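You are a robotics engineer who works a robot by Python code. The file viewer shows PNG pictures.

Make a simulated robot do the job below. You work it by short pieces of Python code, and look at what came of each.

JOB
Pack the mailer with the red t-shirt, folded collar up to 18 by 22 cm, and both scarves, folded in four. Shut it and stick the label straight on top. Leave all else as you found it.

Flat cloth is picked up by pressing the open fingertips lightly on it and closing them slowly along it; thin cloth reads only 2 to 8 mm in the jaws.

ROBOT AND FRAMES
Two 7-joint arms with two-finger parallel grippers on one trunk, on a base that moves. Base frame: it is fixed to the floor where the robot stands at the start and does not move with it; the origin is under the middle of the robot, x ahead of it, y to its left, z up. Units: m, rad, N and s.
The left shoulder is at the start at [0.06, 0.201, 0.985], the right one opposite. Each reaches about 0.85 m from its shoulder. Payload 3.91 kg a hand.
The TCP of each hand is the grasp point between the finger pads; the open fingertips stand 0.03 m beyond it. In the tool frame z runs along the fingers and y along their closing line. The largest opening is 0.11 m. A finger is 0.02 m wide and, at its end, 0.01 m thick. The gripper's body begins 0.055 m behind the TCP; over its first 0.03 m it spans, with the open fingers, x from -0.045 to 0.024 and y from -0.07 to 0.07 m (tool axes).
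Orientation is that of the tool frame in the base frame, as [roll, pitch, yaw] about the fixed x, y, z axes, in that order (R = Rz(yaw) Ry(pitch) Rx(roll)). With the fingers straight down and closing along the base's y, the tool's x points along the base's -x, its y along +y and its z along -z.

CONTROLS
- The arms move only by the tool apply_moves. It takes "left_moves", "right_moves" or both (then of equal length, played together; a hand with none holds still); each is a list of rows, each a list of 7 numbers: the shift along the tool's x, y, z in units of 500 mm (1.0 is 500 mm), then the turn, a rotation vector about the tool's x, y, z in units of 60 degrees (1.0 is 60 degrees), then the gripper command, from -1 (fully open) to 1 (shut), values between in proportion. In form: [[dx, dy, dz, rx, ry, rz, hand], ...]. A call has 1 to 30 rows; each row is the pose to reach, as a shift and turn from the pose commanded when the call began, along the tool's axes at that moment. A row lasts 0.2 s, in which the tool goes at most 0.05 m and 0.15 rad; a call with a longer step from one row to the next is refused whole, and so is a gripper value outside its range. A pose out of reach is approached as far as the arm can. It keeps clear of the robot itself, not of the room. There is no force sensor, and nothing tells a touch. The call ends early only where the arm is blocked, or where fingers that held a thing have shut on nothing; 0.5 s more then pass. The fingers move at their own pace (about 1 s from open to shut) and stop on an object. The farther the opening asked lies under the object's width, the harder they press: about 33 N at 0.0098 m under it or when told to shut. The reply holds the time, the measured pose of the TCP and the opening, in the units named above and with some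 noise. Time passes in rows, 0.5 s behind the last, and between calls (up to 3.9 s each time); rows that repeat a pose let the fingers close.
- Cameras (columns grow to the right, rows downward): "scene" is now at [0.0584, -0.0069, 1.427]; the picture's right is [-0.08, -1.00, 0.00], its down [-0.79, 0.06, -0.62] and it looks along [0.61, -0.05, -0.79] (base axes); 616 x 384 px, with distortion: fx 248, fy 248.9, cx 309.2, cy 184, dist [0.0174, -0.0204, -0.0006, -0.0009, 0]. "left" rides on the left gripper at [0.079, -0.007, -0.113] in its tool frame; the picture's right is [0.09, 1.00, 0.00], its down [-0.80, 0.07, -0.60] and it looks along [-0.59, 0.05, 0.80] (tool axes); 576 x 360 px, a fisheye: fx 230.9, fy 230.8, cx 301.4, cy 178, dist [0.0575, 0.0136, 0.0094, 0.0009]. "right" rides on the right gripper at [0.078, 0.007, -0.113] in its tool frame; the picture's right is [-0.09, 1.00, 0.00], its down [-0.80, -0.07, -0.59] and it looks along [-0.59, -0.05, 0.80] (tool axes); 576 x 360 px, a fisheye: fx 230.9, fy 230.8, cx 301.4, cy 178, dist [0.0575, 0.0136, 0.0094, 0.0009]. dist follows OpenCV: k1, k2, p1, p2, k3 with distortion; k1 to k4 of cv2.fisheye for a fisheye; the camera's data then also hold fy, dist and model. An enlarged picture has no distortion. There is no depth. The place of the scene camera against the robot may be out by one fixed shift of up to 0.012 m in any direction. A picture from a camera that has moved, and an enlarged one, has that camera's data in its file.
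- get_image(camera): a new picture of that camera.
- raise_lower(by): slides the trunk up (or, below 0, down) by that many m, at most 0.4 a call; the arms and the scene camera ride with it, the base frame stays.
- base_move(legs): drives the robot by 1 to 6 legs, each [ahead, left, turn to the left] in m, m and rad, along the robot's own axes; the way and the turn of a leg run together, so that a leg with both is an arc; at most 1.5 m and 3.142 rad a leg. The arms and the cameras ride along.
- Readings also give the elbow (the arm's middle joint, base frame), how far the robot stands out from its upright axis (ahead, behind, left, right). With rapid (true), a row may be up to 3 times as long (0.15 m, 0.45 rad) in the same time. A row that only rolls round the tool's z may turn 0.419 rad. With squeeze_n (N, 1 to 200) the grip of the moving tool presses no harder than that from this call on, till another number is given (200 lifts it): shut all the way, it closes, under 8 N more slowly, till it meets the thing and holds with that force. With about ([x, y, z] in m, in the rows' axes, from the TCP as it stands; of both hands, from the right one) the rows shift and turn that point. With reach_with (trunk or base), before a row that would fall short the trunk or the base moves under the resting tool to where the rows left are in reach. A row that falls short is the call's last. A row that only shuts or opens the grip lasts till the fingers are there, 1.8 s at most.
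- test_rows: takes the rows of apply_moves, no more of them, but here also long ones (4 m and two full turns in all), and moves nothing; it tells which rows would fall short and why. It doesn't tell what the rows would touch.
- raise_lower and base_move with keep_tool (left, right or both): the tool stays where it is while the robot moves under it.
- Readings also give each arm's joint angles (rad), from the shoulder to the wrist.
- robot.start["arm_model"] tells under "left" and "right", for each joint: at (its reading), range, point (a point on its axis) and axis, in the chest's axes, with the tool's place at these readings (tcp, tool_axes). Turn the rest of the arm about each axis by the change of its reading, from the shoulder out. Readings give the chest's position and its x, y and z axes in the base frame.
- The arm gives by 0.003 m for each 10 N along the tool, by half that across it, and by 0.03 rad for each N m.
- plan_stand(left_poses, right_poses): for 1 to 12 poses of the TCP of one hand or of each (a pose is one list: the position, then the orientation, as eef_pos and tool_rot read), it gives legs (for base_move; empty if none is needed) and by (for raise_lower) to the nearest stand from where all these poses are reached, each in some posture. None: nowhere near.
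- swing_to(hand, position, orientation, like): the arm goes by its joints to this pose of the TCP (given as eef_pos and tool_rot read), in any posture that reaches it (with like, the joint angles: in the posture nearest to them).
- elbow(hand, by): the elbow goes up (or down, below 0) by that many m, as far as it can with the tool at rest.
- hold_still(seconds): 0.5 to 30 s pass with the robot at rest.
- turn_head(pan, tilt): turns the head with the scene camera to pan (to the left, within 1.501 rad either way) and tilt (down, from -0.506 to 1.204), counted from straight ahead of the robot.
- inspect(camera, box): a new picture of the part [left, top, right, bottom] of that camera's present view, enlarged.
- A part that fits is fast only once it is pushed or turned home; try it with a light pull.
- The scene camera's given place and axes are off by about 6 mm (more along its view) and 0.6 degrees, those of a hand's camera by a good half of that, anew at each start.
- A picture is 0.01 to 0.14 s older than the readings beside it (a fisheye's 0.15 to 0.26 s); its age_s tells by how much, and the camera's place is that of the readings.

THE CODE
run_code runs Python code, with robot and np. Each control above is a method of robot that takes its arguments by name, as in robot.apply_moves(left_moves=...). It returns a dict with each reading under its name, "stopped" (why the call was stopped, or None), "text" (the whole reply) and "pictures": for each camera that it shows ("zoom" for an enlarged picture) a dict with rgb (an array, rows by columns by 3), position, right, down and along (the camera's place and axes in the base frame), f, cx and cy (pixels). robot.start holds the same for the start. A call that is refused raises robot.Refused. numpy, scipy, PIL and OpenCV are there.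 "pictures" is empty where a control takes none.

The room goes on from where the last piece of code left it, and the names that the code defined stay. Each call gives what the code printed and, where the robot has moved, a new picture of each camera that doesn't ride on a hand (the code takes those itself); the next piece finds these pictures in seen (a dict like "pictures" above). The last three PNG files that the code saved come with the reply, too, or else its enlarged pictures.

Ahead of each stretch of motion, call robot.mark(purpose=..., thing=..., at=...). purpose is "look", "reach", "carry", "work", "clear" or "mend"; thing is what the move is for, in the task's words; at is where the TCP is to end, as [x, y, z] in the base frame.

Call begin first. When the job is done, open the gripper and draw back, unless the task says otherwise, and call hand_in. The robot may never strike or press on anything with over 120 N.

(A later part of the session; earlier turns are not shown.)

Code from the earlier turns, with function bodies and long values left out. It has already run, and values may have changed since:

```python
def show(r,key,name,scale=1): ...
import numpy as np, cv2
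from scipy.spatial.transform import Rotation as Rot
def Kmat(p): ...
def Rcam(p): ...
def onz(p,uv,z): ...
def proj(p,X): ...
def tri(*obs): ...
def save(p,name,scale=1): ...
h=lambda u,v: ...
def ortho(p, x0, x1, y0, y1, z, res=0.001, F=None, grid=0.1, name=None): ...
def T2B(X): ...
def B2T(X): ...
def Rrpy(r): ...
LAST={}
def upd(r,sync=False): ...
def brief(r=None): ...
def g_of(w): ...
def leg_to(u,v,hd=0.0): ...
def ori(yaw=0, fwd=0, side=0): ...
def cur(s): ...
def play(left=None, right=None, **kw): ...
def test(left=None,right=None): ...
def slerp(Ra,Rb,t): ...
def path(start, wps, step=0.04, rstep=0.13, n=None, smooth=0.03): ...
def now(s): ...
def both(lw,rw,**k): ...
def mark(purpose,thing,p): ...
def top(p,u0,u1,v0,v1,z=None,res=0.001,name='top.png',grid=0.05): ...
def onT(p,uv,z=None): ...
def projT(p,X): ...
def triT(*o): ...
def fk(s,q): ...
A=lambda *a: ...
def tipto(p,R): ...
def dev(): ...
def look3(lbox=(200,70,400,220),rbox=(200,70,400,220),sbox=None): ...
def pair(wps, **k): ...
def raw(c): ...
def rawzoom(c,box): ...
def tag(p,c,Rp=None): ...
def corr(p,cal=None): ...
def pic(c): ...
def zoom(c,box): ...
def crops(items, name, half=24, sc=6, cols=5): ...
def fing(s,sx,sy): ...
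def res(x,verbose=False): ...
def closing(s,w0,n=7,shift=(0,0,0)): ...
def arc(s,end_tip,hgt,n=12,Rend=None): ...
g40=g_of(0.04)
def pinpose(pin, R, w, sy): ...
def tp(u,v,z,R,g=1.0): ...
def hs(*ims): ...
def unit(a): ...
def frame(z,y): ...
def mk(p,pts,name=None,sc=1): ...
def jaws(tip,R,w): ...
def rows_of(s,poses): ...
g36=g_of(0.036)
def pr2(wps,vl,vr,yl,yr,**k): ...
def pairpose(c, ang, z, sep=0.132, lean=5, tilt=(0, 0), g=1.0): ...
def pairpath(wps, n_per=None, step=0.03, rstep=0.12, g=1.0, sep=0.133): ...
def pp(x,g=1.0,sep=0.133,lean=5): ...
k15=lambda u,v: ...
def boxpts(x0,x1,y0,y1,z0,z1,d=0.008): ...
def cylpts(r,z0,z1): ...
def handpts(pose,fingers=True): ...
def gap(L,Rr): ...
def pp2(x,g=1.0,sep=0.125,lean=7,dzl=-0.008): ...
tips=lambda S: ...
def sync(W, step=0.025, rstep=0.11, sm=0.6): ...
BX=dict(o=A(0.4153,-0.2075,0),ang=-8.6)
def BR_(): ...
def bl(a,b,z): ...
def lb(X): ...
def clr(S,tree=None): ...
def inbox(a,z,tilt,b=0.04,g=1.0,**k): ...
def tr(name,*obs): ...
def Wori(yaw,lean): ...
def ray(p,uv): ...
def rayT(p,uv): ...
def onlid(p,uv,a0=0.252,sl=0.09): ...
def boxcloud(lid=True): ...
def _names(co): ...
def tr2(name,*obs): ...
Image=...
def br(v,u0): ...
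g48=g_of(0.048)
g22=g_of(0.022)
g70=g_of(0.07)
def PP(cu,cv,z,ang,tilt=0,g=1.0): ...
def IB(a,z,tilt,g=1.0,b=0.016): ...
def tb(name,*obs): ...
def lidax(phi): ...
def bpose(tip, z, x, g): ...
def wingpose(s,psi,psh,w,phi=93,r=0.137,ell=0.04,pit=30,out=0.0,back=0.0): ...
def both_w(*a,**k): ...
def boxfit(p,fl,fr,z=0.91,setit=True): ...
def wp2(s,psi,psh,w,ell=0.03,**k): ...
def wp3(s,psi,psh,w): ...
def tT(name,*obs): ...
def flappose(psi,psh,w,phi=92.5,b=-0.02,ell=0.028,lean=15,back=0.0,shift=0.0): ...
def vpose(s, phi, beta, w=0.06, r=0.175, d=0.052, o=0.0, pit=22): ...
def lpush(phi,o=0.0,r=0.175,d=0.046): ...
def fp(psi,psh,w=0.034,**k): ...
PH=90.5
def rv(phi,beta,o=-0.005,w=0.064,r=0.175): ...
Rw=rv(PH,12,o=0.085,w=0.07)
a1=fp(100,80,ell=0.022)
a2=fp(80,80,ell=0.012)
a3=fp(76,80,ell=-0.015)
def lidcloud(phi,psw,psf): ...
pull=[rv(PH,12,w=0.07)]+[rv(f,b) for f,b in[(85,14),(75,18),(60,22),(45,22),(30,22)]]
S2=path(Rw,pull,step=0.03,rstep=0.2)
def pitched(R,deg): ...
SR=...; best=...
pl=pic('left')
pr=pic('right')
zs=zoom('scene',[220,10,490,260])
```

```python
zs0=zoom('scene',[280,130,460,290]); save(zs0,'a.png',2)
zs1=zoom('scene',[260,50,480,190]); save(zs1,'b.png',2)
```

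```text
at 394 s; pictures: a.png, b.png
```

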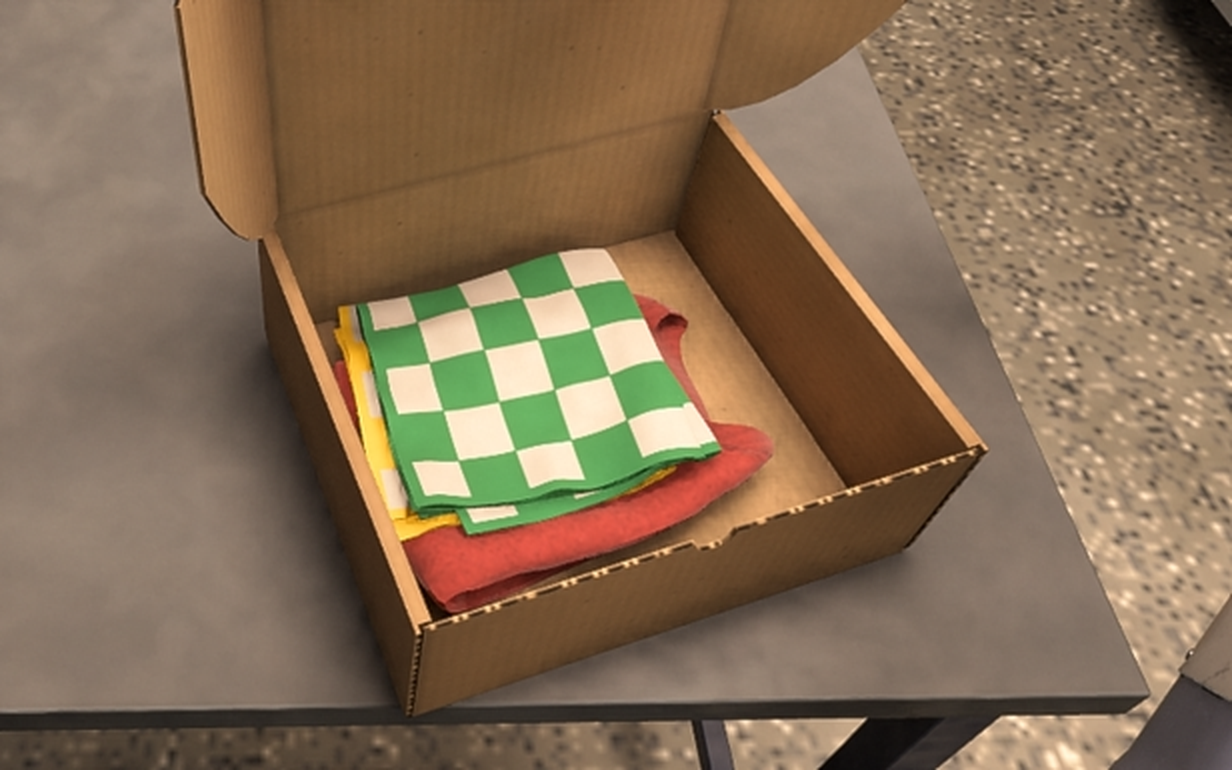

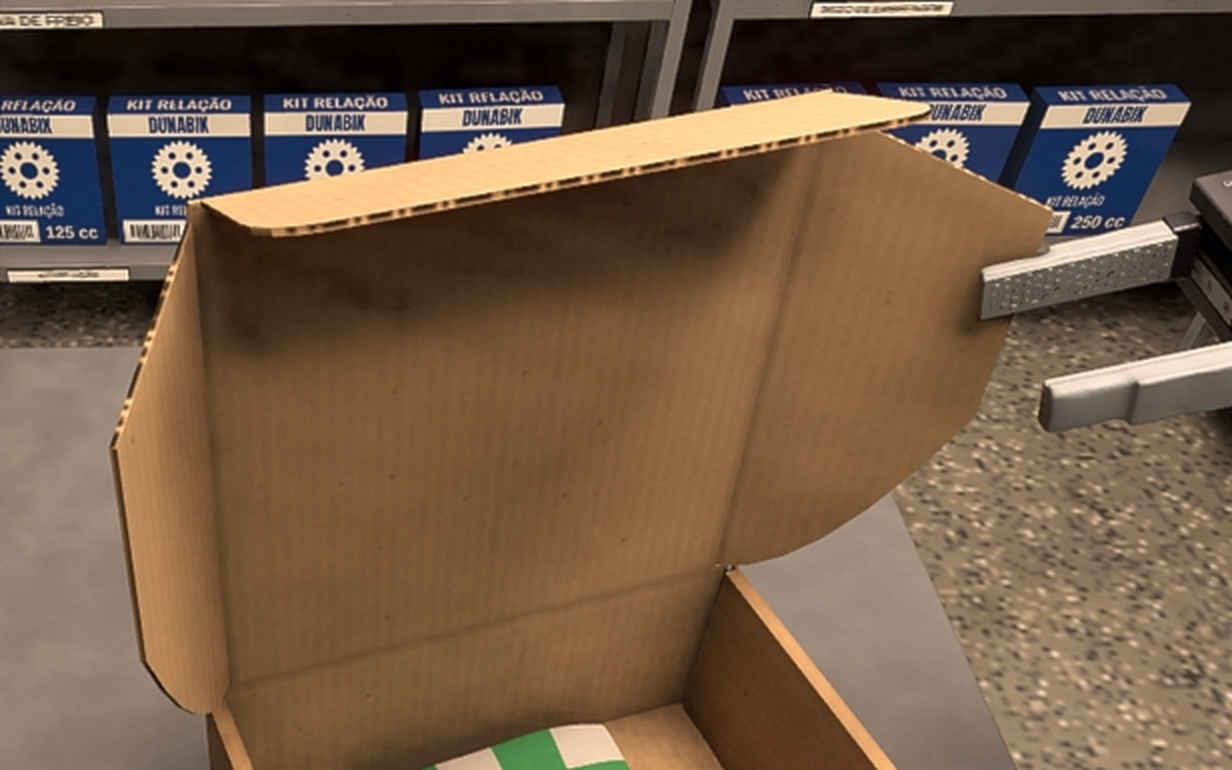

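```python
boxfit(zs0,h(416,628),h(988,447))
print('bottom corners',lb(onT(zs0,h(408,716),0.80)),lb(onT(zs0,h(908,549),0.80)),onT(zs0,h(408,716),0.80))
print('hinge',lb(onT(zs0,h(278,218),0.913)),lb(onT(zs0,h(710,115),0.913)))
print('crease ends',lb(onT(zs1,h(192,203),1.1625)),lb(onT(zs1,h(830,91),1.1625)))
print('wing tops',lb(onT(zs1,h(114,447),1.12)),lb(onT(zs1,h(1051,211),1.12)))
tb('wing L top',(zs1,h(114,447)),(pl,k15(192,232)))
tb('crease L',(zs1,h(192,203)),(pl,k15(316,274)))
for n,uv,z_ in [('green BL',(357,305),0.845),('green BR',(605,248),0.84),('green FR',(720,450),0.848),('green FL',(418,505),0.85),('yellow BL',(340,306),0.838),('yellow FL',(402,540),0.84),('shirt FL',(447,611),0.82),('shirt FR',(774,447),0.82),('shirt BR',(686,320),0.815)]:
    print(n,lb(onT(zs0,h(*uv),z_)).round(3))
p_,R_=cur('right'); print('R fingers',lb(p_+0.03*R_[:,2]+0.035*R_[:,1]).round(4),lb(p_+0.03*R_[:,2]-0.035*R_[:,1]).round(4))
print('centre',bl(0.126,0,0.8))
top(zs0,0.28,0.70,-0.54,-0.10,z=0.84,res=0.0005,grid=0.02,name='t1.png')
```

```text
width 0.301 o [ 0.3596 -0.3287  0.    ] ang 17.01 was [ 0.4042 -0.1844  0.    ] -12.7775904575911
bottom corners [-0.0018  0.1491  0.8   ] [-0.001  -0.1514  0.8   ] [ 0.3142 -0.1866  0.8   ]
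hinge [0.2507 0.1407 0.913 ] [ 0.2497 -0.1364  0.913 ]
crease ends [0.2695 0.1405 1.1625] [ 0.2722 -0.1298  1.1625]
wing tops [0.1939 0.1923 1.12  ] [ 0.2236 -0.2206  1.12  ]
wing L top [0.1898 0.1932 1.1217] [0.0012, 0.0012]
crease L [0.2734 0.1394 1.1593] [0.0009, 0.0009]
green BL [0.226 0.1   0.845]
green BR [ 0.224 -0.067  0.84 ]
green FR [ 0.067 -0.057  0.848]
green FL [0.086 0.114 0.85 ]
yellow BL [0.234 0.108 0.838]
yellow FL [0.074 0.127 0.84 ]
shirt FL [0.037 0.114 0.82 ]
shirt FR [ 0.072 -0.103  0.82 ]
shirt BR [ 0.172 -0.102  0.815]
R fingers [ 0.1485 -0.1725  1.0884] [ 0.2151 -0.1939  1.0878]
centre [ 0.48   -0.2918  0.8   ]
at 394 s; pictures: t1.png
```

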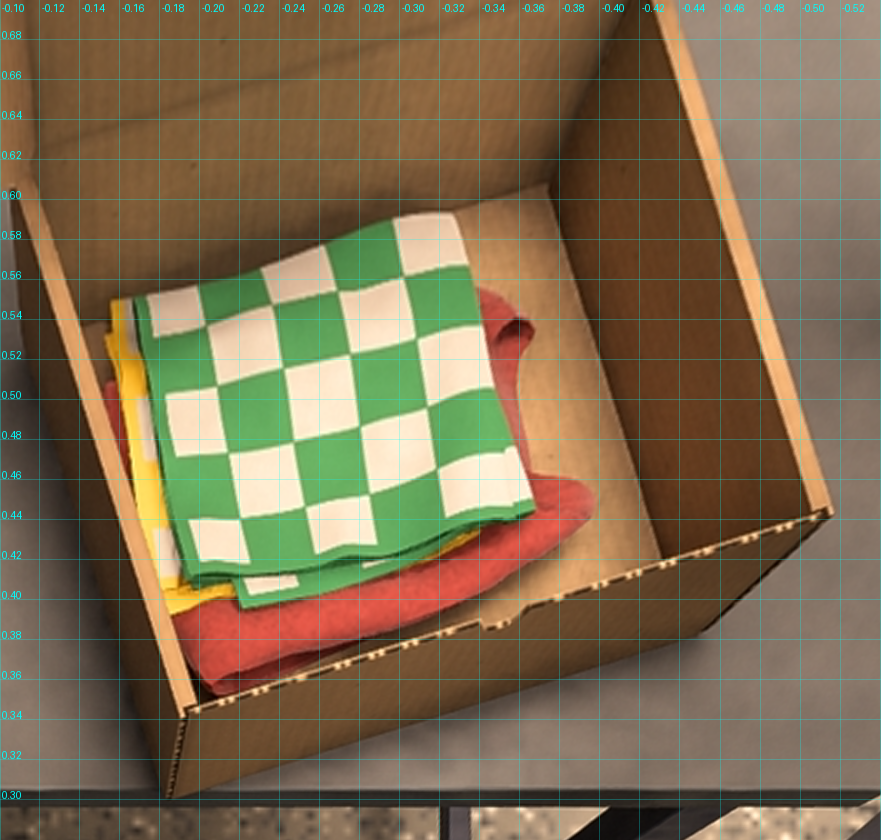

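```python
HG=A(0.2505,0.0,0.913)
def sq(s,gapb,a=0.075,z=0.872,pit=50,w=0.07):
    p_=np.radians(pit); oh=A(0,s,0)
    tip=A(a,s*(0.150+0.01*np.sin(p_)+gapb),z)
    return bpose(tip,-oh*np.cos(p_)+A(0,0,-np.sin(p_)),oh*np.sin(p_)+A(0,0,-np.cos(p_)),g_of(w))
rq=now('right'); lq=now('left'); rt0=tips([rq])[0]; Bm=BR_()
def rsh(da,db,dz=0,R=None): return tp(*(rt0+Bm@A(da,db,dz)),rq[1] if R is None else R,rq[2])
Lp,Rp=sq(1,0.03),sq(-1,0.03)
Wq=[(tp(0.62,0.035,1.085,slerp(lq[1],Lp[1],0.1),g22),rsh(-0.02,0.007)),
    (tp(0.58,0.03,1.075,slerp(lq[1],Lp[1],0.2),g36),rsh(-0.04,0.018)),
    (tp(0.54,0.02,1.06,slerp(lq[1],Lp[1],0.3),g48),rsh(-0.058,0.030)),
    (tp(0.49,0.005,1.035,slerp(lq[1],Lp[1],0.45),g70),rsh(-0.085,0.03,0,slerp(rq[1],Rp[1],0.1))),
    (tp(0.43,-0.03,0.99,slerp(lq[1],Lp[1],0.7),g70),tp(*bl(0.075,-0.18,1.04),slerp(rq[1],Rp[1],0.5),g70)),
    (tp(*bl(0.075,0.215,0.925),Lp[1],g70),tp(*bl(0.075,-0.2,0.935),Rp[1],g70)),(Lp,Rp)]
SL,SR=sync(Wq,step=0.03,rstep=0.12)
LC=lidcloud(90.5,59,55)
print(clr(SL,LC)); print(clr(SR,LC))
def movebox(pose,o,ang):
    Rn=Rot.from_euler('z',ang-BX['ang'],degrees=True).as_matrix(); return (Rn@(pose[0]-BX['o'])+A(o[0],o[1],0),Rn@pose[1],pose[2])
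L1,R1=sq(1,-0.0015),sq(-1,-0.0015)
print(clr([sq(1,0.02)],LC),clr([sq(-1,0.02)],LC))
L2,R2=movebox(L1,(0.378,-0.245),0),movebox(R1,(0.378,-0.245),0)
t=test(SL+[L1,L2],SR+[R1,R2]); print(len(SL),t['text'][:300])
```

```text
[0.155 0.146 0.132 0.117 0.101 0.09  0.084 0.083 0.075 0.066 0.066 0.062 0.051 0.044 0.031]
[0.015 0.002 0.002 0.008 0.017 0.029 0.037 0.044 0.049 0.05  0.05  0.047 0.041 0.037 0.031]
[0.021] [0.021]
every row is in reach
15 every row is in reach
at 394 s; pictures: scene
```

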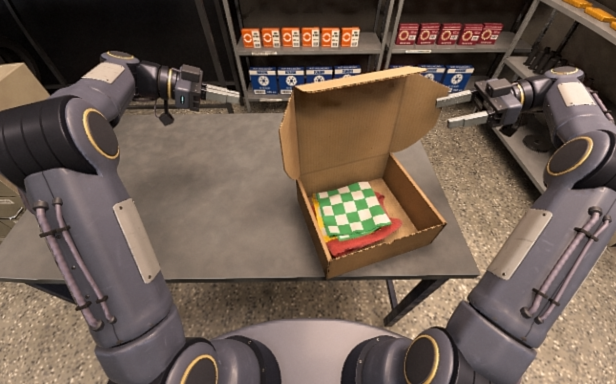

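```python
mark('mend','mailer, dragged out of place',SR[-1][0])
play(SL,SR); brief(); dev()
pl=pic('left'); pr=pic('right')
zs=zoom('scene',[250,50,490,290]); save(zs,'zs.png',2); save(pl,'l.png',1.5); save(pr,'r.png',1.5)
```

```text
t 398.0 stopped None
left T [ 0.3716 -0.1109  0.8942] w 0.0692 z [ 0.19 -0.62 -0.76] y [ 0.95  0.3  -0.  ] elb [0.19 0.13 1.3 ] q [-0.51  0.26 -0.27  2.41  1.06  0.38 -2.01]
right T [ 0.4912 -0.5053  0.8956] w 0.0694 z [-0.18  0.61 -0.77] y [-0.96 -0.29 -0.  ] elb [ 0.28 -0.52  1.21] q [ 0.44  0.62 -0.11  1.32  0.23  1.54 -2.43]
base T [ 0.048  -0.1374] head -0.01 chest z 0.9831
left meas-cmd mm [ 0.8 -2.1 -0.8] tip z 0.8713 w 0.0692
right meas-cmd mm [-0.6 -0.7  0.6] tip z 0.8726 w 0.0694
at 398 s; pictures: scene, zs.png, l.png, r.png
```

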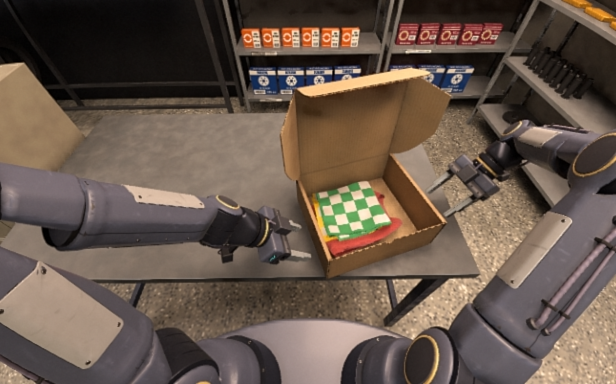

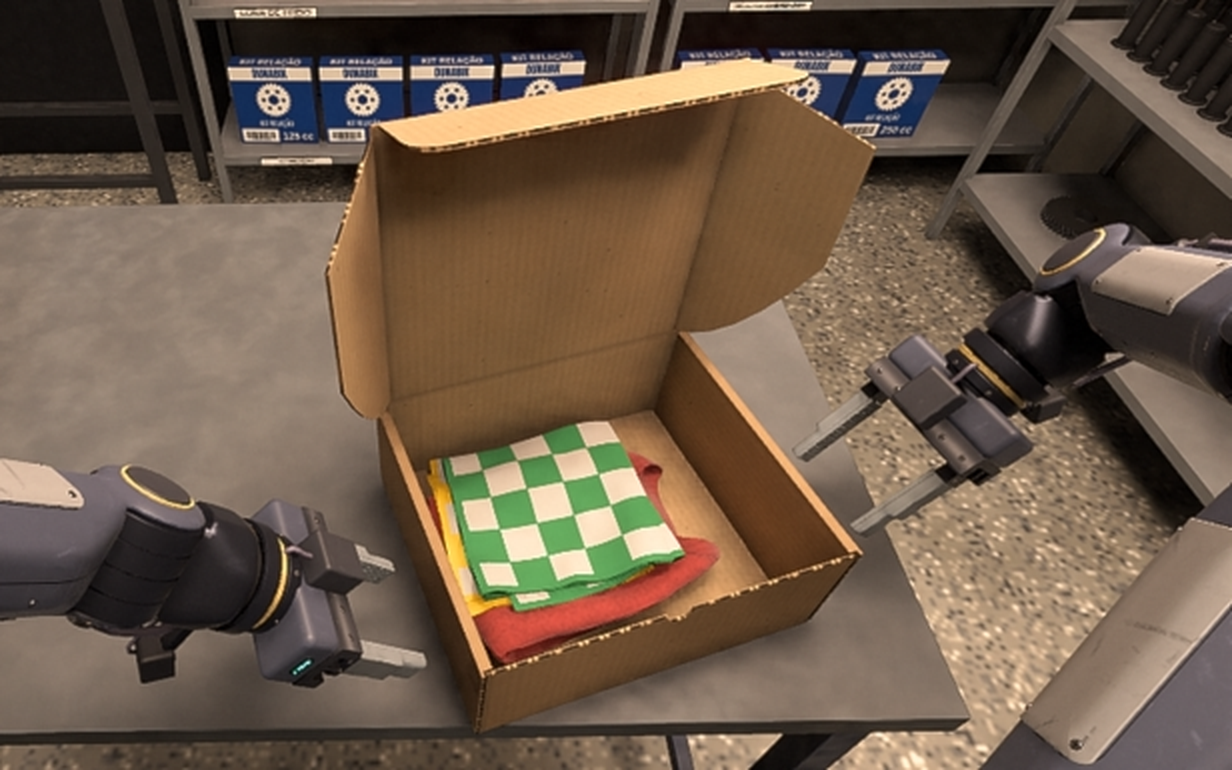

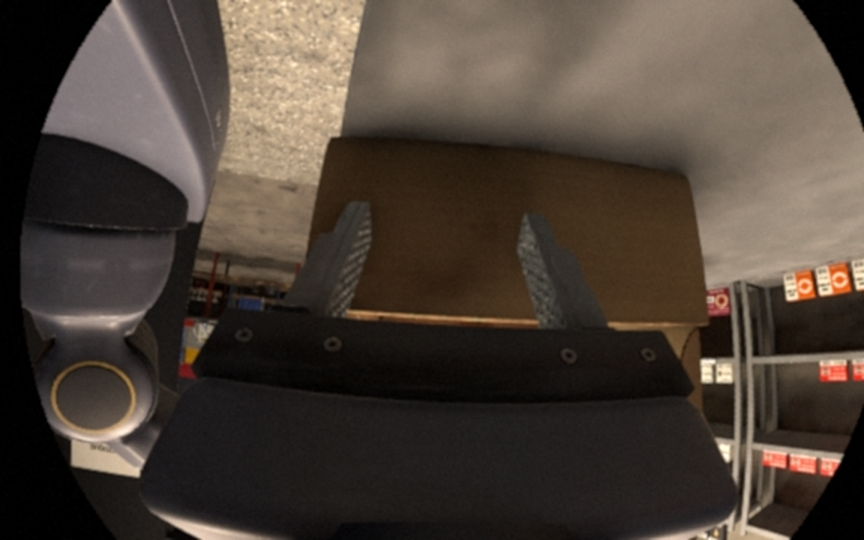

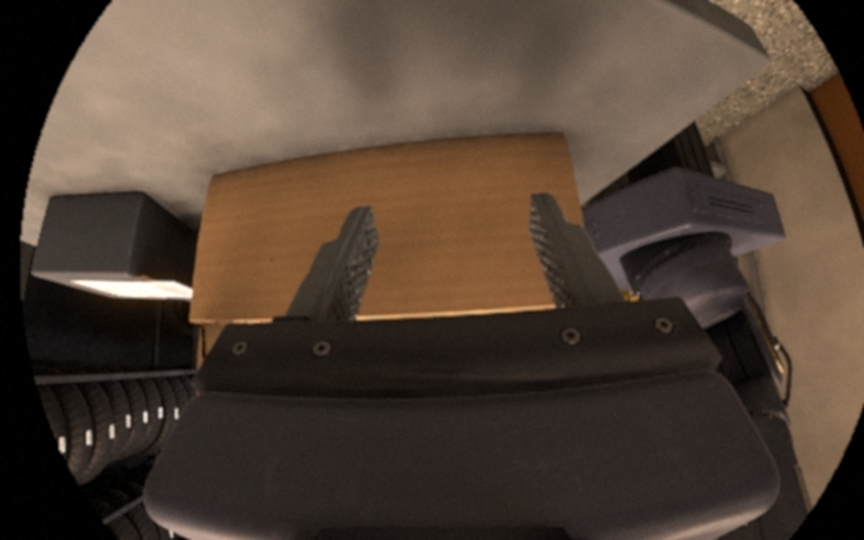

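```python
zl=zoom('left',[200,60,480,220]); zr=zoom('right',[120,60,400,220])
for n,p_,uvs in[('L',pl,[(333,137),(480,144),(685,174)]),('R',pr,[(563,133),(400,144),(213,176)])]:
    print(n,[lb(onT(p_,k15(*uv),0.80)).round(4) for uv in uvs])
print('block',onT(pr,k15(141,192),0.8),onT(pr,k15(51,196),0.8))
print('crease ends',lb(onT(zs,h(374,126),1.1625)),lb(onT(zs,h(748,59),1.1625)))
print('wing tops',lb(onT(zs,h(327,271),1.12)),lb(onT(zs,h(874,148),1.12)))
boxfit(zs,h(482,672),h(861,553),setit=False)
```

```text
L [array([-0.    ,  0.1467,  0.8   ]), array([0.0948, 0.1478, 0.8   ]), array([0.2493, 0.1493, 0.8   ])]
R [array([-0.0006, -0.1488,  0.8   ]), array([ 0.1045, -0.1494,  0.8   ]), array([ 0.2514, -0.1492,  0.8   ])]
block [ 0.7225 -0.3756  0.8   ] [ 0.8233 -0.378   0.8   ]
crease ends [0.2588 0.1398 1.1625] [ 0.2622 -0.1299  1.1625]
wing tops [0.1827 0.1924 1.12  ] [ 0.1938 -0.2023  1.12  ]
width 0.2993 o [ 0.3603 -0.3281  0.    ] ang 16.92 was [ 0.3596 -0.3287  0.    ] 17.013742672322785
at 398 s; pictures: 747_zoom.png, 749_zoom.png
```

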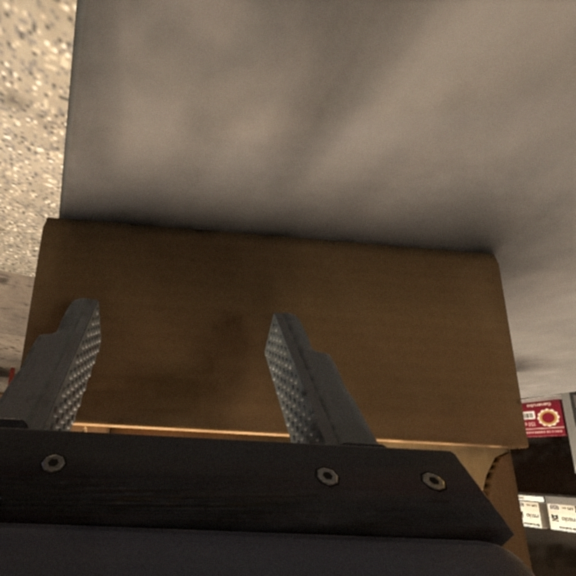

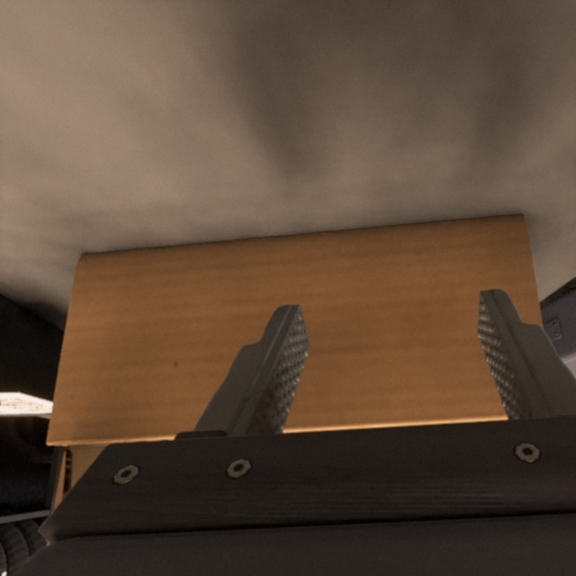

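```python
SL=[sq(1,x) for x in(0.014,0.004,-0.001,-0.003)]; SR=[sq(-1,x) for x in(0.014,0.004,-0.001,-0.003)]
mark('reach','mailer',SR[-1][0])
play(SL,SR); dev()
for s in('left','right'): print(((B2T(LAST[s+'_eef_pos'])-cur(s)[0])@BR_()*1000).round(1))
```

```text
left meas-cmd mm [ 0.2  1.1 -1.3] tip z 0.8707 w 0.0692
right meas-cmd mm [ 0.4 -3.6  0.5] tip z 0.8723 w 0.0694
[ 0.5  1.  -1.3]
[-0.7 -3.6  0.5]
at 399 s; pictures: scene
```

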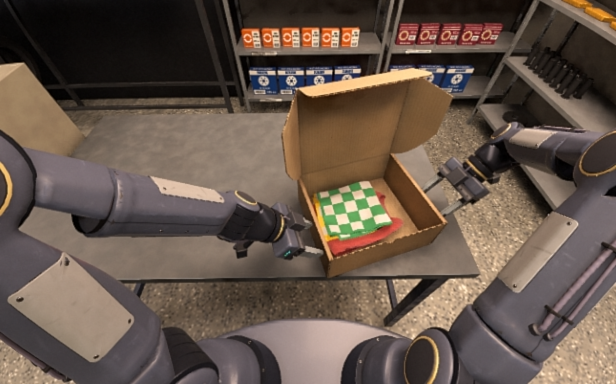

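```python
L1,R1=sq(1,-0.0022),sq(-1,-0.0022); o0=BX['o'].copy(); an0=BX['ang']; o1=A(0.380,-0.245,0)
SL=[];SR=[]
for s_ in(0.06,0.18,0.33,0.5,0.67,0.82,0.94,1.0,1.0):
    o_=o0*(1-s_)+o1*s_; SL.append(movebox(L1,o_,an0*(1-s_))); SR.append(movebox(R1,o_,an0*(1-s_)))
BX['o']=o1; BX['ang']=0.0
SL+=[sq(1,0.008),sq(1,0.028)]; SR+=[sq(-1,0.008),sq(-1,0.028)]
t=test(SL,SR)
if 'every row' in t['text']:
    mark('carry','mailer',SR[-3][0])
    play(SL,SR); brief(); dev()
    pl=pic('left'); pr=pic('right')
    zs=zoom('scene',[230,30,490,280]); save(zs,'zs.png',2)
else:
    BX['o']=o0; BX['ang']=an0
```

```text
every row is in reach
t 401.8 stopped None
left T [ 0.4557 -0.0405  0.8953] w 0.0692 z [ 0.01 -0.64 -0.77] y [ 1.    0.01 -0.  ] elb [0.25 0.12 1.29] q [-0.31  0.44 -0.42  2.    0.7   0.88 -2.12]
right T [ 0.4542 -0.4495  0.8953] w 0.0694 z [ 0.    0.64 -0.77] y [-1.    0.01 -0.  ] elb [ 0.23 -0.5   1.26] q [ 0.42  0.41 -0.11  1.72  0.36  1.22 -2.26]
base T [ 0.048  -0.1374] head -0.01 chest z 0.9832
left meas-cmd mm [ 0.7 -0.5  0.3] tip z 0.8722 w 0.0692
right meas-cmd mm [-0.8  0.5  0.3] tip z 0.8722 w 0.0694
at 402 s; pictures: scene, zs.png
```

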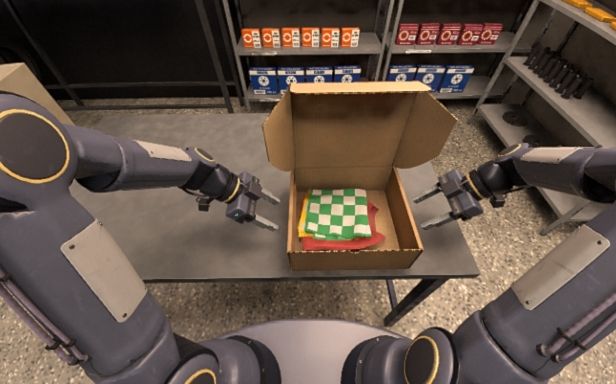

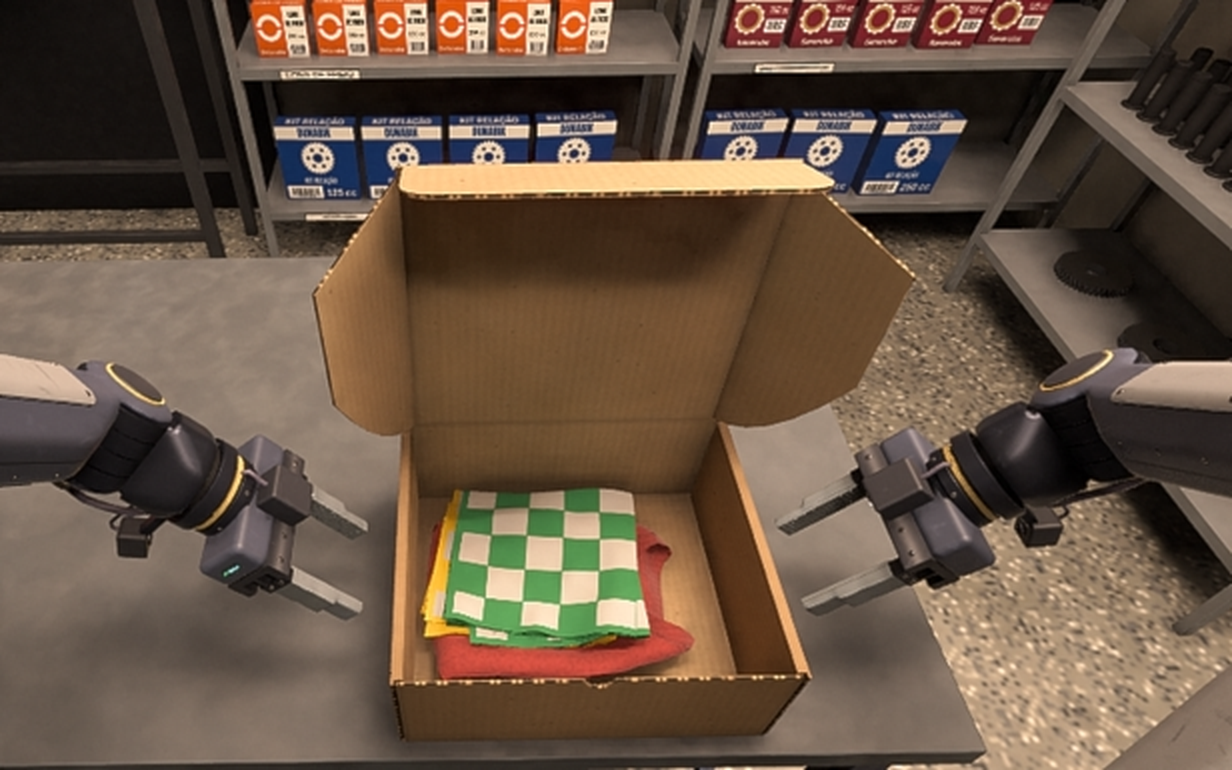

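```python
boxfit(zs,h(390,684),h(811,677))
print('crease ends',lb(onT(zs,h(398,166),1.1625)),lb(onT(zs,h(803,160),1.1625)))
print('wing tops',lb(onT(zs,h(314,294),1.12)),lb(onT(zs,h(914,275),1.12)))
for n,p_ in[('L',pl),('R',pr)]: save(p_,n+'.png',1.5)
def vv(s,phi,beta,o=-0.005,w=0.064,r=0.175,pit=18): return vpose(s,phi,beta,w=w,r=r,d=0.05,o=o,pit=pit)
for be in(8,12,16):
    q=lambda s:[vv(s,92,be,o=0.1),vv(s,92,be,o=0.05),vv(s,92,be),vv(s,80,be+4),vv(s,60,22),vv(s,45,22),vv(s,30,22)]
    print(be,end=' '); t=test(q(1),q(-1))
```

```text
width 0.301 o [ 0.3355 -0.2453  0.    ] ang 0.13 was [ 0.38  -0.245  0.   ] 0.0
crease ends [0.2533 0.137  1.1625] [ 0.2543 -0.1355  1.1625]
wing tops [0.1722 0.1912 1.12  ] [ 0.1835 -0.2018  1.12  ]
8 right hand would fall short: row 1 (row 1: joint 6 at its end (1 is at the shoulder); short by 0.032 m and 0.07 rad; another posture of the arm reaches the last pose; with reach_with the robot looks for a place from which the rows are in reach)
12 right hand would fall short: row 1, 2 (row 1: joint 6 at its end (1 is at the shoulder); short by 0.047 m and 0.122 rad; another posture of the arm reaches the last pose; with reach_with the robot looks for a place from which the rows are in reach)
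16 right hand would fall short: row 1, 2, 3 (row 1: joint 6 at its end (1 is at the shoulder); short by 0.067 m and 0.175 rad; another posture of the arm reaches the last pose; with reach_with the robot looks for a place from which the rows are in reach)
at 402 s; pictures: scene, L.png, R.png
```

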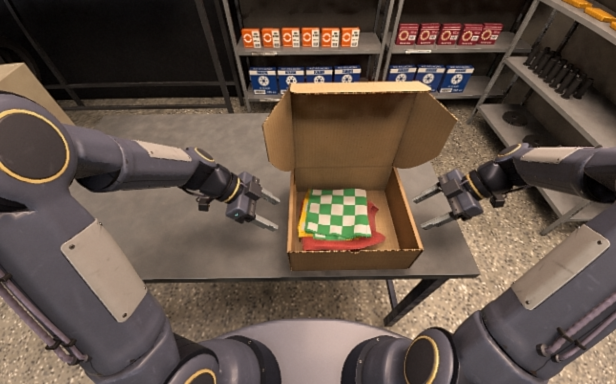

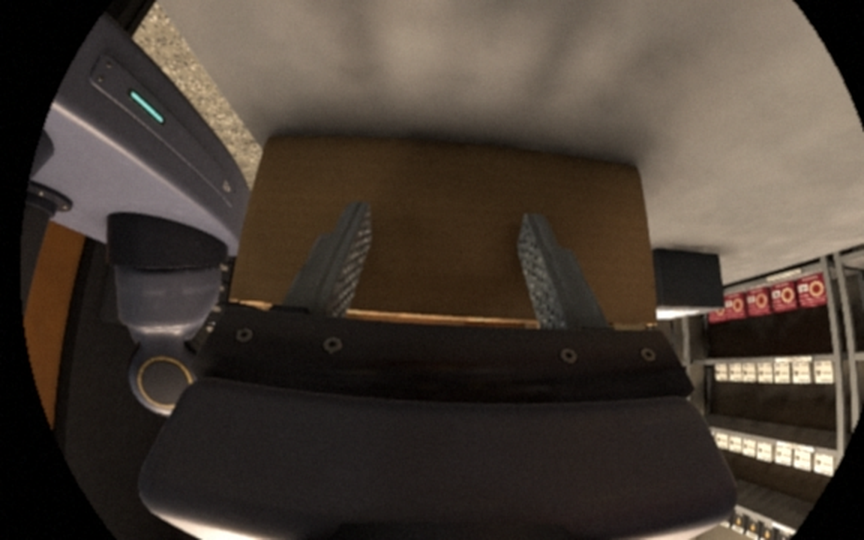

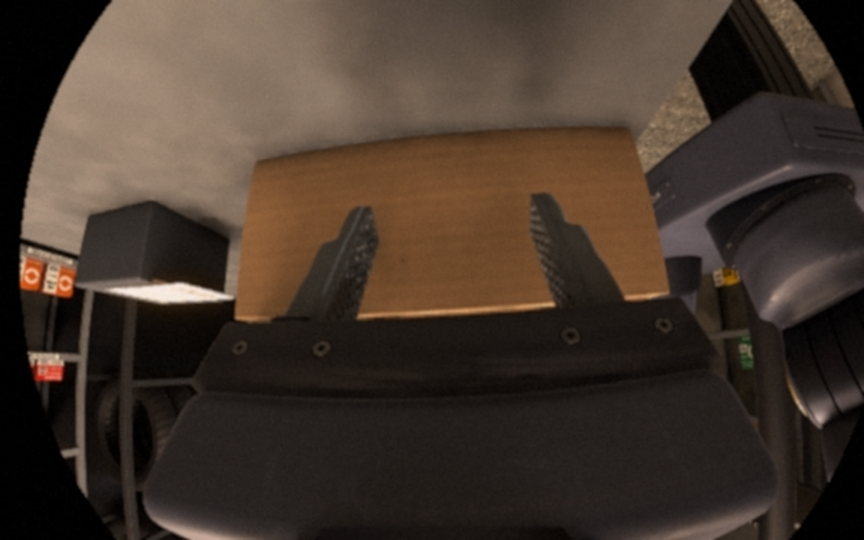

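```python
mark('reach','mailer lid wings',bl(0.22,-0.24,1.09))
r=robot.base_move(legs=[leg_to(0.045,-0.24)],keep_tool='both'); upd(r,True); brief(); print(r['stopped'])
zs=zoom('scene',[190,30,450,280]); save(zs,'zs.png',2)
for be in(12,16):
    q=lambda s:[vv(s,92,be,o=0.1),vv(s,92,be,o=0.05),vv(s,92,be),vv(s,80,be+4),vv(s,60,22),vv(s,45,22),vv(s,30,22)]
    print(be,end=' '); t=test(q(1),q(-1))
```

```text
t 404.5 stopped None
left T [ 0.4556 -0.0365  0.8947] w 0.0692 z [ 0.01 -0.64 -0.77] y [ 1.    0.02 -0.  ] elb [0.24 0.05 1.28] q [-0.12  0.42 -0.52  1.9   0.6   1.08 -2.27]
right T [ 0.4553 -0.4455  0.8956] w 0.0694 z [ 0.    0.64 -0.77] y [-1.  0. -0.] elb [ 0.23 -0.58  1.27] q [ 0.26  0.38 -0.03  1.9   0.41  1.   -2.1 ]
base T [ 0.0452 -0.241 ] head -0.001 chest z 0.9834
None
12 every row is in reach
16 every row is in reach
at 404 s; pictures: scene, zs.png
```

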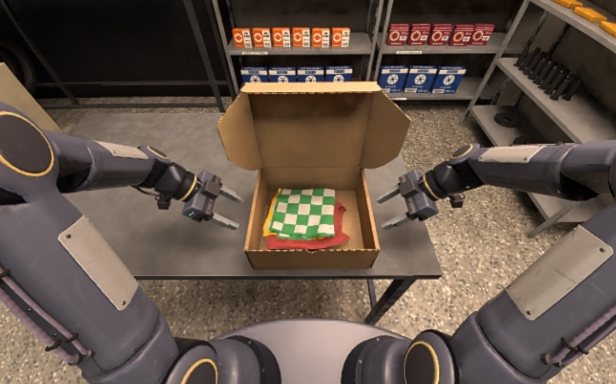

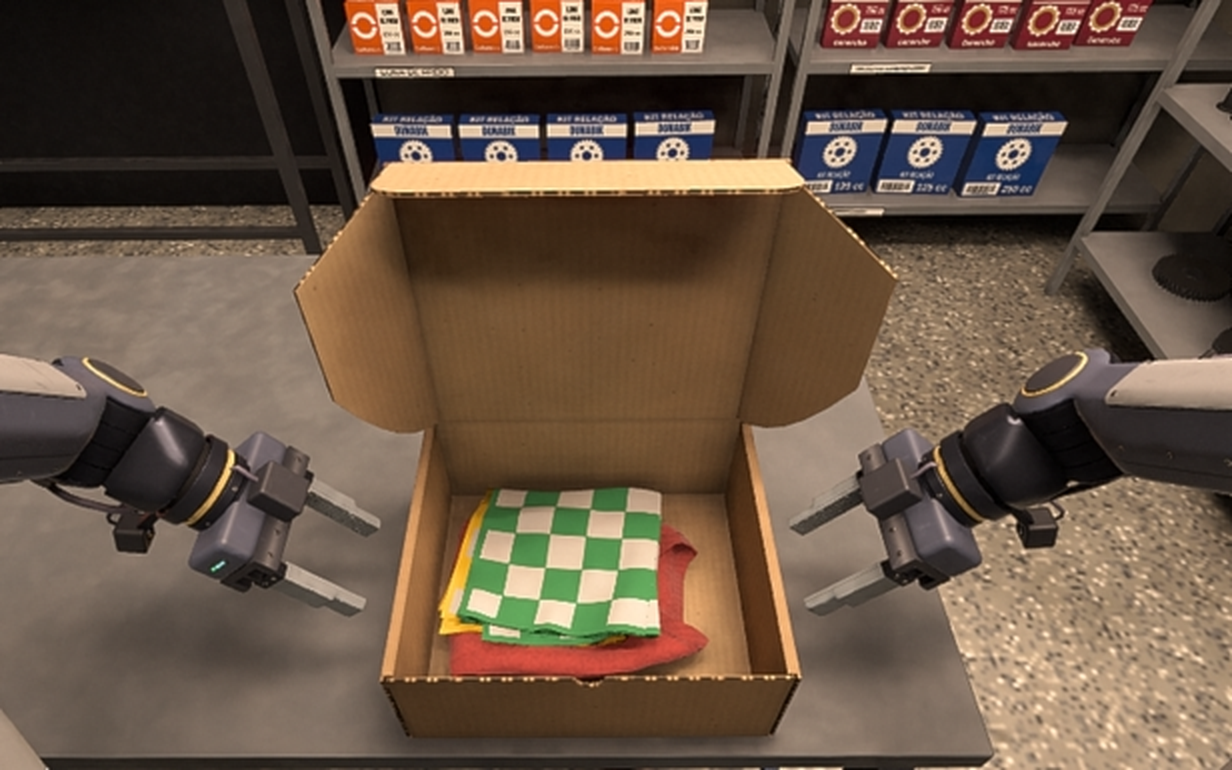

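```python
boxfit(zs,h(380,681),h(802,677))
print('crease ends',lb(onT(zs,h(383,165),1.1625)),lb(onT(zs,h(787,160),1.1625)))
print('wing tops',lb(onT(zs,h(294,292),1.12)),lb(onT(zs,h(897,273),1.12)))
PH=91
Lw,Rw=vv(1,PH,16,o=0.085,w=0.07),vv(-1,PH,16,o=0.085,w=0.07); lq,rq=now('left'),now('right')
Wq=[(tp(*bl(0.15,0.235,0.93),slerp(lq[1],Lw[1],0.3),g70),tp(*bl(0.15,-0.235,0.93),slerp(rq[1],Rw[1],0.3),g70)),
    (tp(*bl(0.21,0.245,1.03),slerp(lq[1],Lw[1],0.8),g70),tp(*bl(0.21,-0.245,1.03),slerp(rq[1],Rw[1],0.8),g70)),(Lw,Rw)]
SL,SR=sync(Wq,step=0.03,rstep=0.12)
LC=lidcloud(PH,45,52); print(clr(SL,LC),clr(SR,LC))
t=test(SL,SR)
if 'every row' in t['text'] and min(clr(SL,LC).min(),clr(SR,LC).min())>0.012:
    mark('reach','mailer lid wings',SR[-1][0])
    play(SL,SR); brief(); dev()
    pl=pic('left'); pr=pic('right')
    zs=zoom('scene',[190,30,450,280]); save(zs,'zs.png',2); save(pl,'l.png',1.5); save(pr,'r.png',1.5)
```

```text
width 0.3017 o [ 0.3356 -0.2454  0.    ] ang 0.41 was [ 0.3355 -0.2453  0.    ] 0.1285179830297878
crease ends [0.2518 0.1367 1.1625] [ 0.2537 -0.1347  1.1625]
wing tops [0.1712 0.1902 1.12  ] [ 0.1858 -0.2036  1.12  ]
[0.034 0.046 0.052 0.043 0.042 0.044 0.039 0.03  0.023] [0.032 0.045 0.05  0.044 0.042 0.047 0.041 0.03  0.023]
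every row is in reach
t 407.4 stopped None
left T [ 0.5796 -0.0011  1.0968] w 0.0692 z [-0.26 -0.91 -0.31] y [ 0.96 -0.27 -0.02] elb [0.33 0.13 1.18] q [ 0.39  0.78  0.26  0.79  0.67  2.   -1.77]
right T [ 0.5837 -0.4879  1.0966] w 0.0694 z [-0.27  0.91 -0.31] y [-0.96 -0.28  0.02] elb [ 0.33 -0.62  1.17] q [ 0.43  0.82  0.38  0.74  0.6   2.01 -1.72]
base T [ 0.0451 -0.2409] head -0.001 chest z 0.9831
left meas-cmd mm [-0.2 -1.2 -0.6] tip z 1.0876 w 0.0692
right meas-cmd mm [ 0.4 -0.6 -0.8] tip z 1.0874 w 0.0694
at 407 s; pictures: scene, zs.png, l.png, r.png
```

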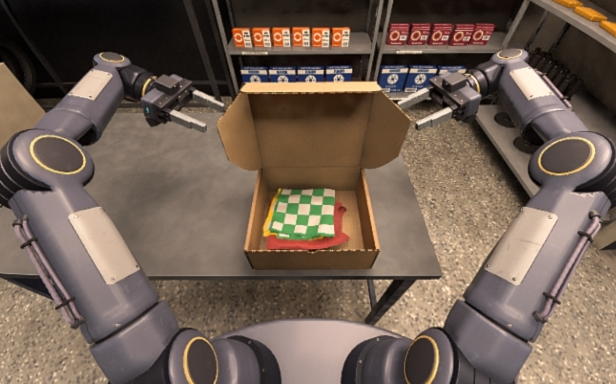

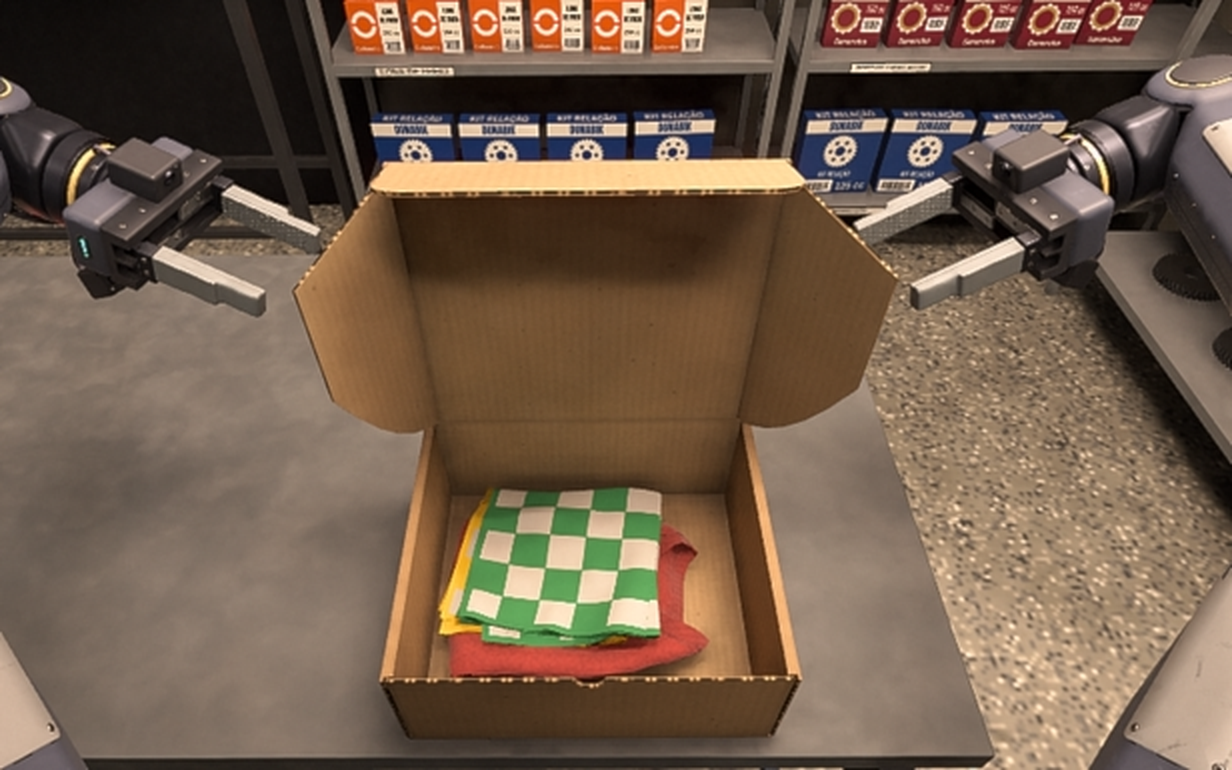

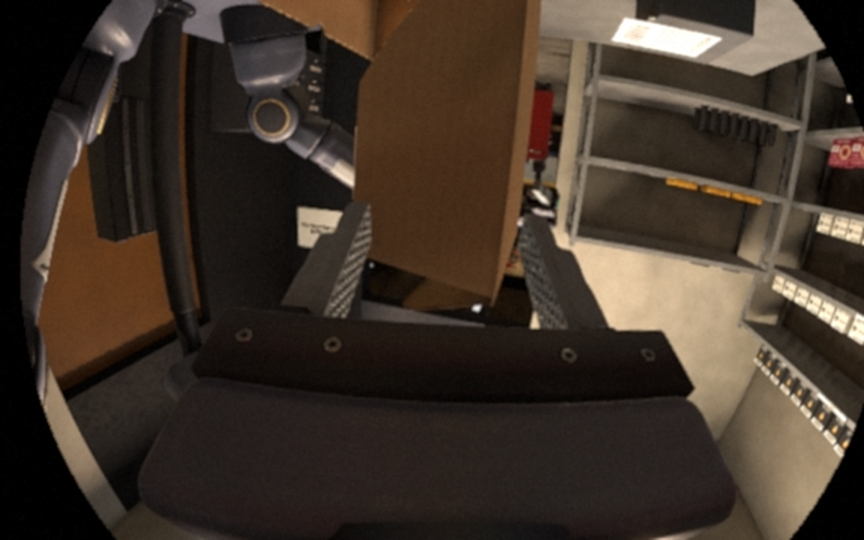

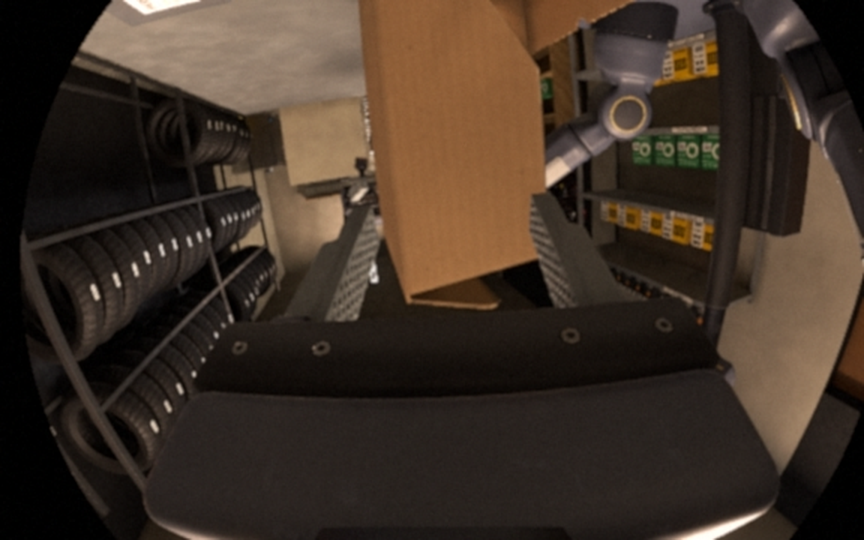

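```python
for p_,uvs,s in[(pl,[(523,60),(510,180),(495,300)],1),(pr,[(380,60),(393,190),(407,298)],-1)]:
    for uv in uvs:
        o,d=rayT(p_,k15(*uv)); o=lb(o); d=d@BR_(); print(s,(o+d*(s*0.139-o[1])/d[1]).round(4))
def vq(s,phi,beta,o,d,w,r): return vpose(s,phi,beta,w=w,r=r,d=d,o=o,pit=18)
seq=[(91,16,0.062,0.036,0.07,0.178),(91,16,0.043,0.029,0.068,0.178),(91,16,0.031,0.036,0.066,0.178),(91,16,0.019,0.043,0.066,0.178),(91,16,0.007,0.048,0.066,0.178),(91,17,-0.004,0.05,0.066,0.178),
     (88,18,-0.005,0.05,0.066,0.178),(85,19,-0.005,0.05,0.066,0.176),(81,20,-0.005,0.05,0.066,0.174),(77,21,-0.005,0.05,0.066,0.172),(73,22,-0.005,0.05,0.066,0.171)]
SL=[vq(1,*x) for x in seq]; SR=[vq(-1,*x) for x in seq]
t=test(SL,SR)
if 'every row' in t['text']:
    mark('work','mailer lid',SR[-1][0])
    play(SL,SR); dev()
    pl=pic('left'); pr=pic('right')
    zs=zoom('scene',[190,30,450,280]); save(zs,'zs.png',2); save(pl,'l.png',1.5); save(pr,'r.png',1.5)
```

```text
1 [0.2581 0.139  0.9893]
1 [0.2581 0.139  1.0671]
1 [0.2588 0.139  1.151 ]
-1 [ 0.2531 -0.139   0.9903]
-1 [ 0.255  -0.139   1.0754]
-1 [ 0.2565 -0.139   1.1523]
every row is in reach
left meas-cmd mm [0.4 2.7 3.2] tip z 1.0745 w 0.0661
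right meas-cmd mm [ 0.3 -3.5  2. ] tip z 1.0733 w 0.0664
at 410 s; pictures: scene, zs.png, l.png, r.png
```

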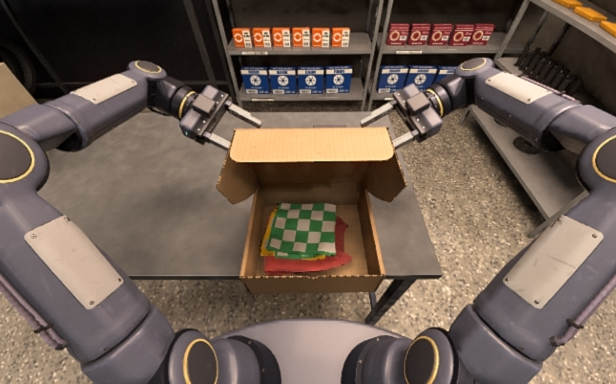

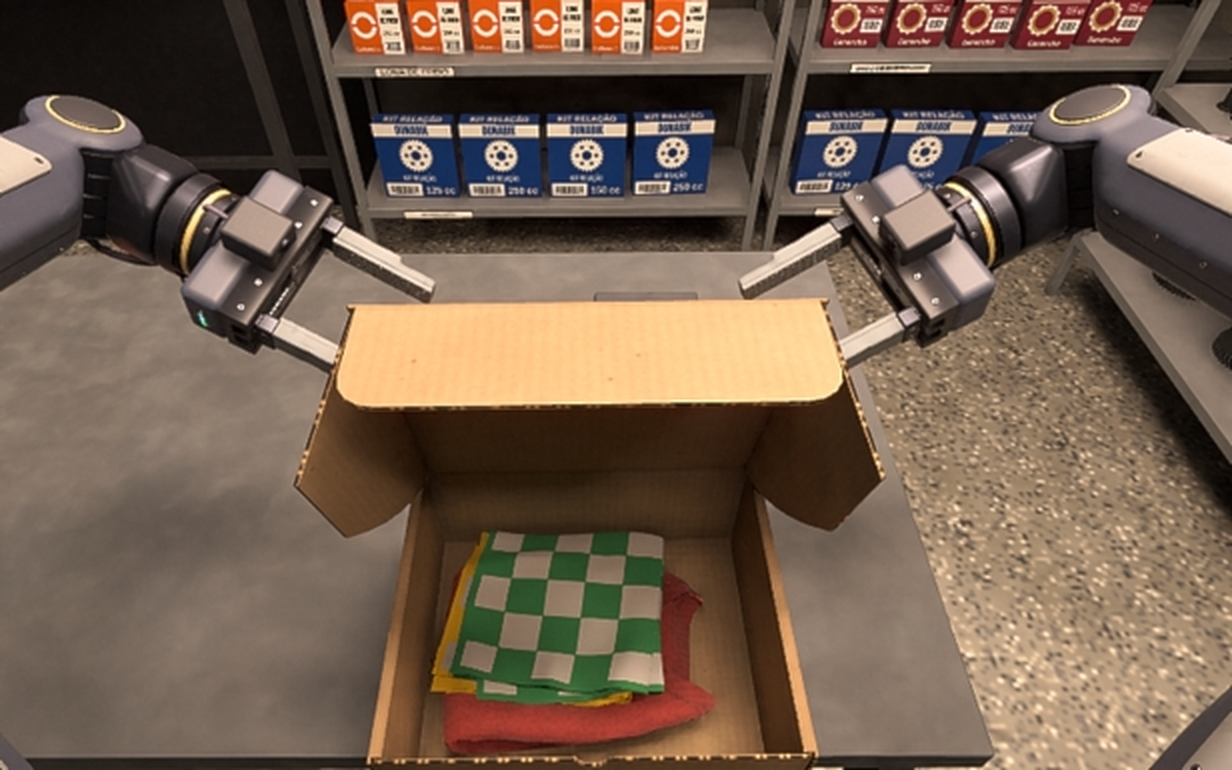

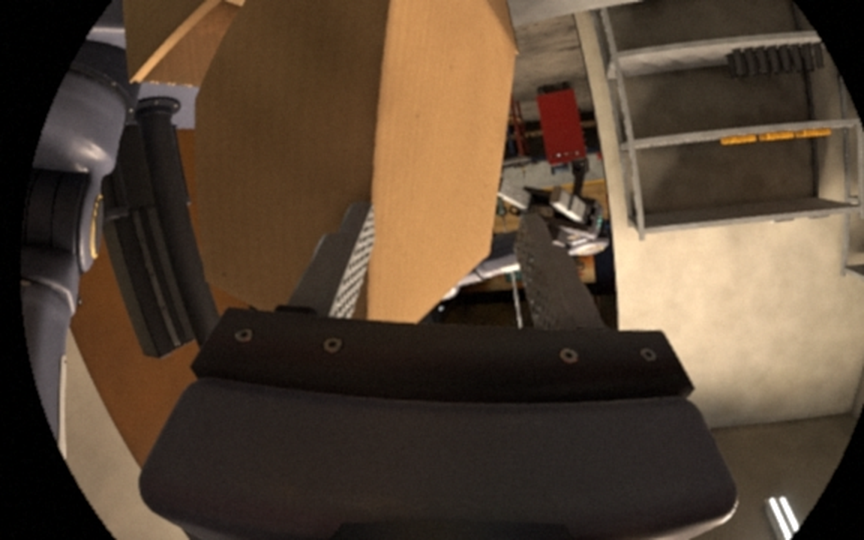

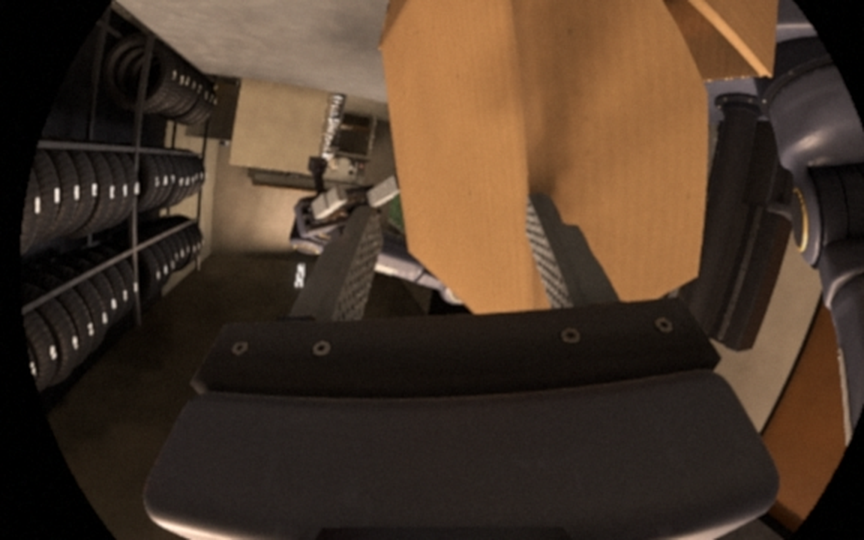

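```python
zs0=zoom('scene',[215,170,415,320]); save(zs0,'a.png',2)
zl=zoom('left',[200,80,380,220]); zr=zoom('right',[220,80,400,220]); 
Image.fromarray(np.hstack([zl['rgb'],zr['rgb']])).save('lr.png')
```

```text
at 411 s; pictures: a.png, lr.png
```

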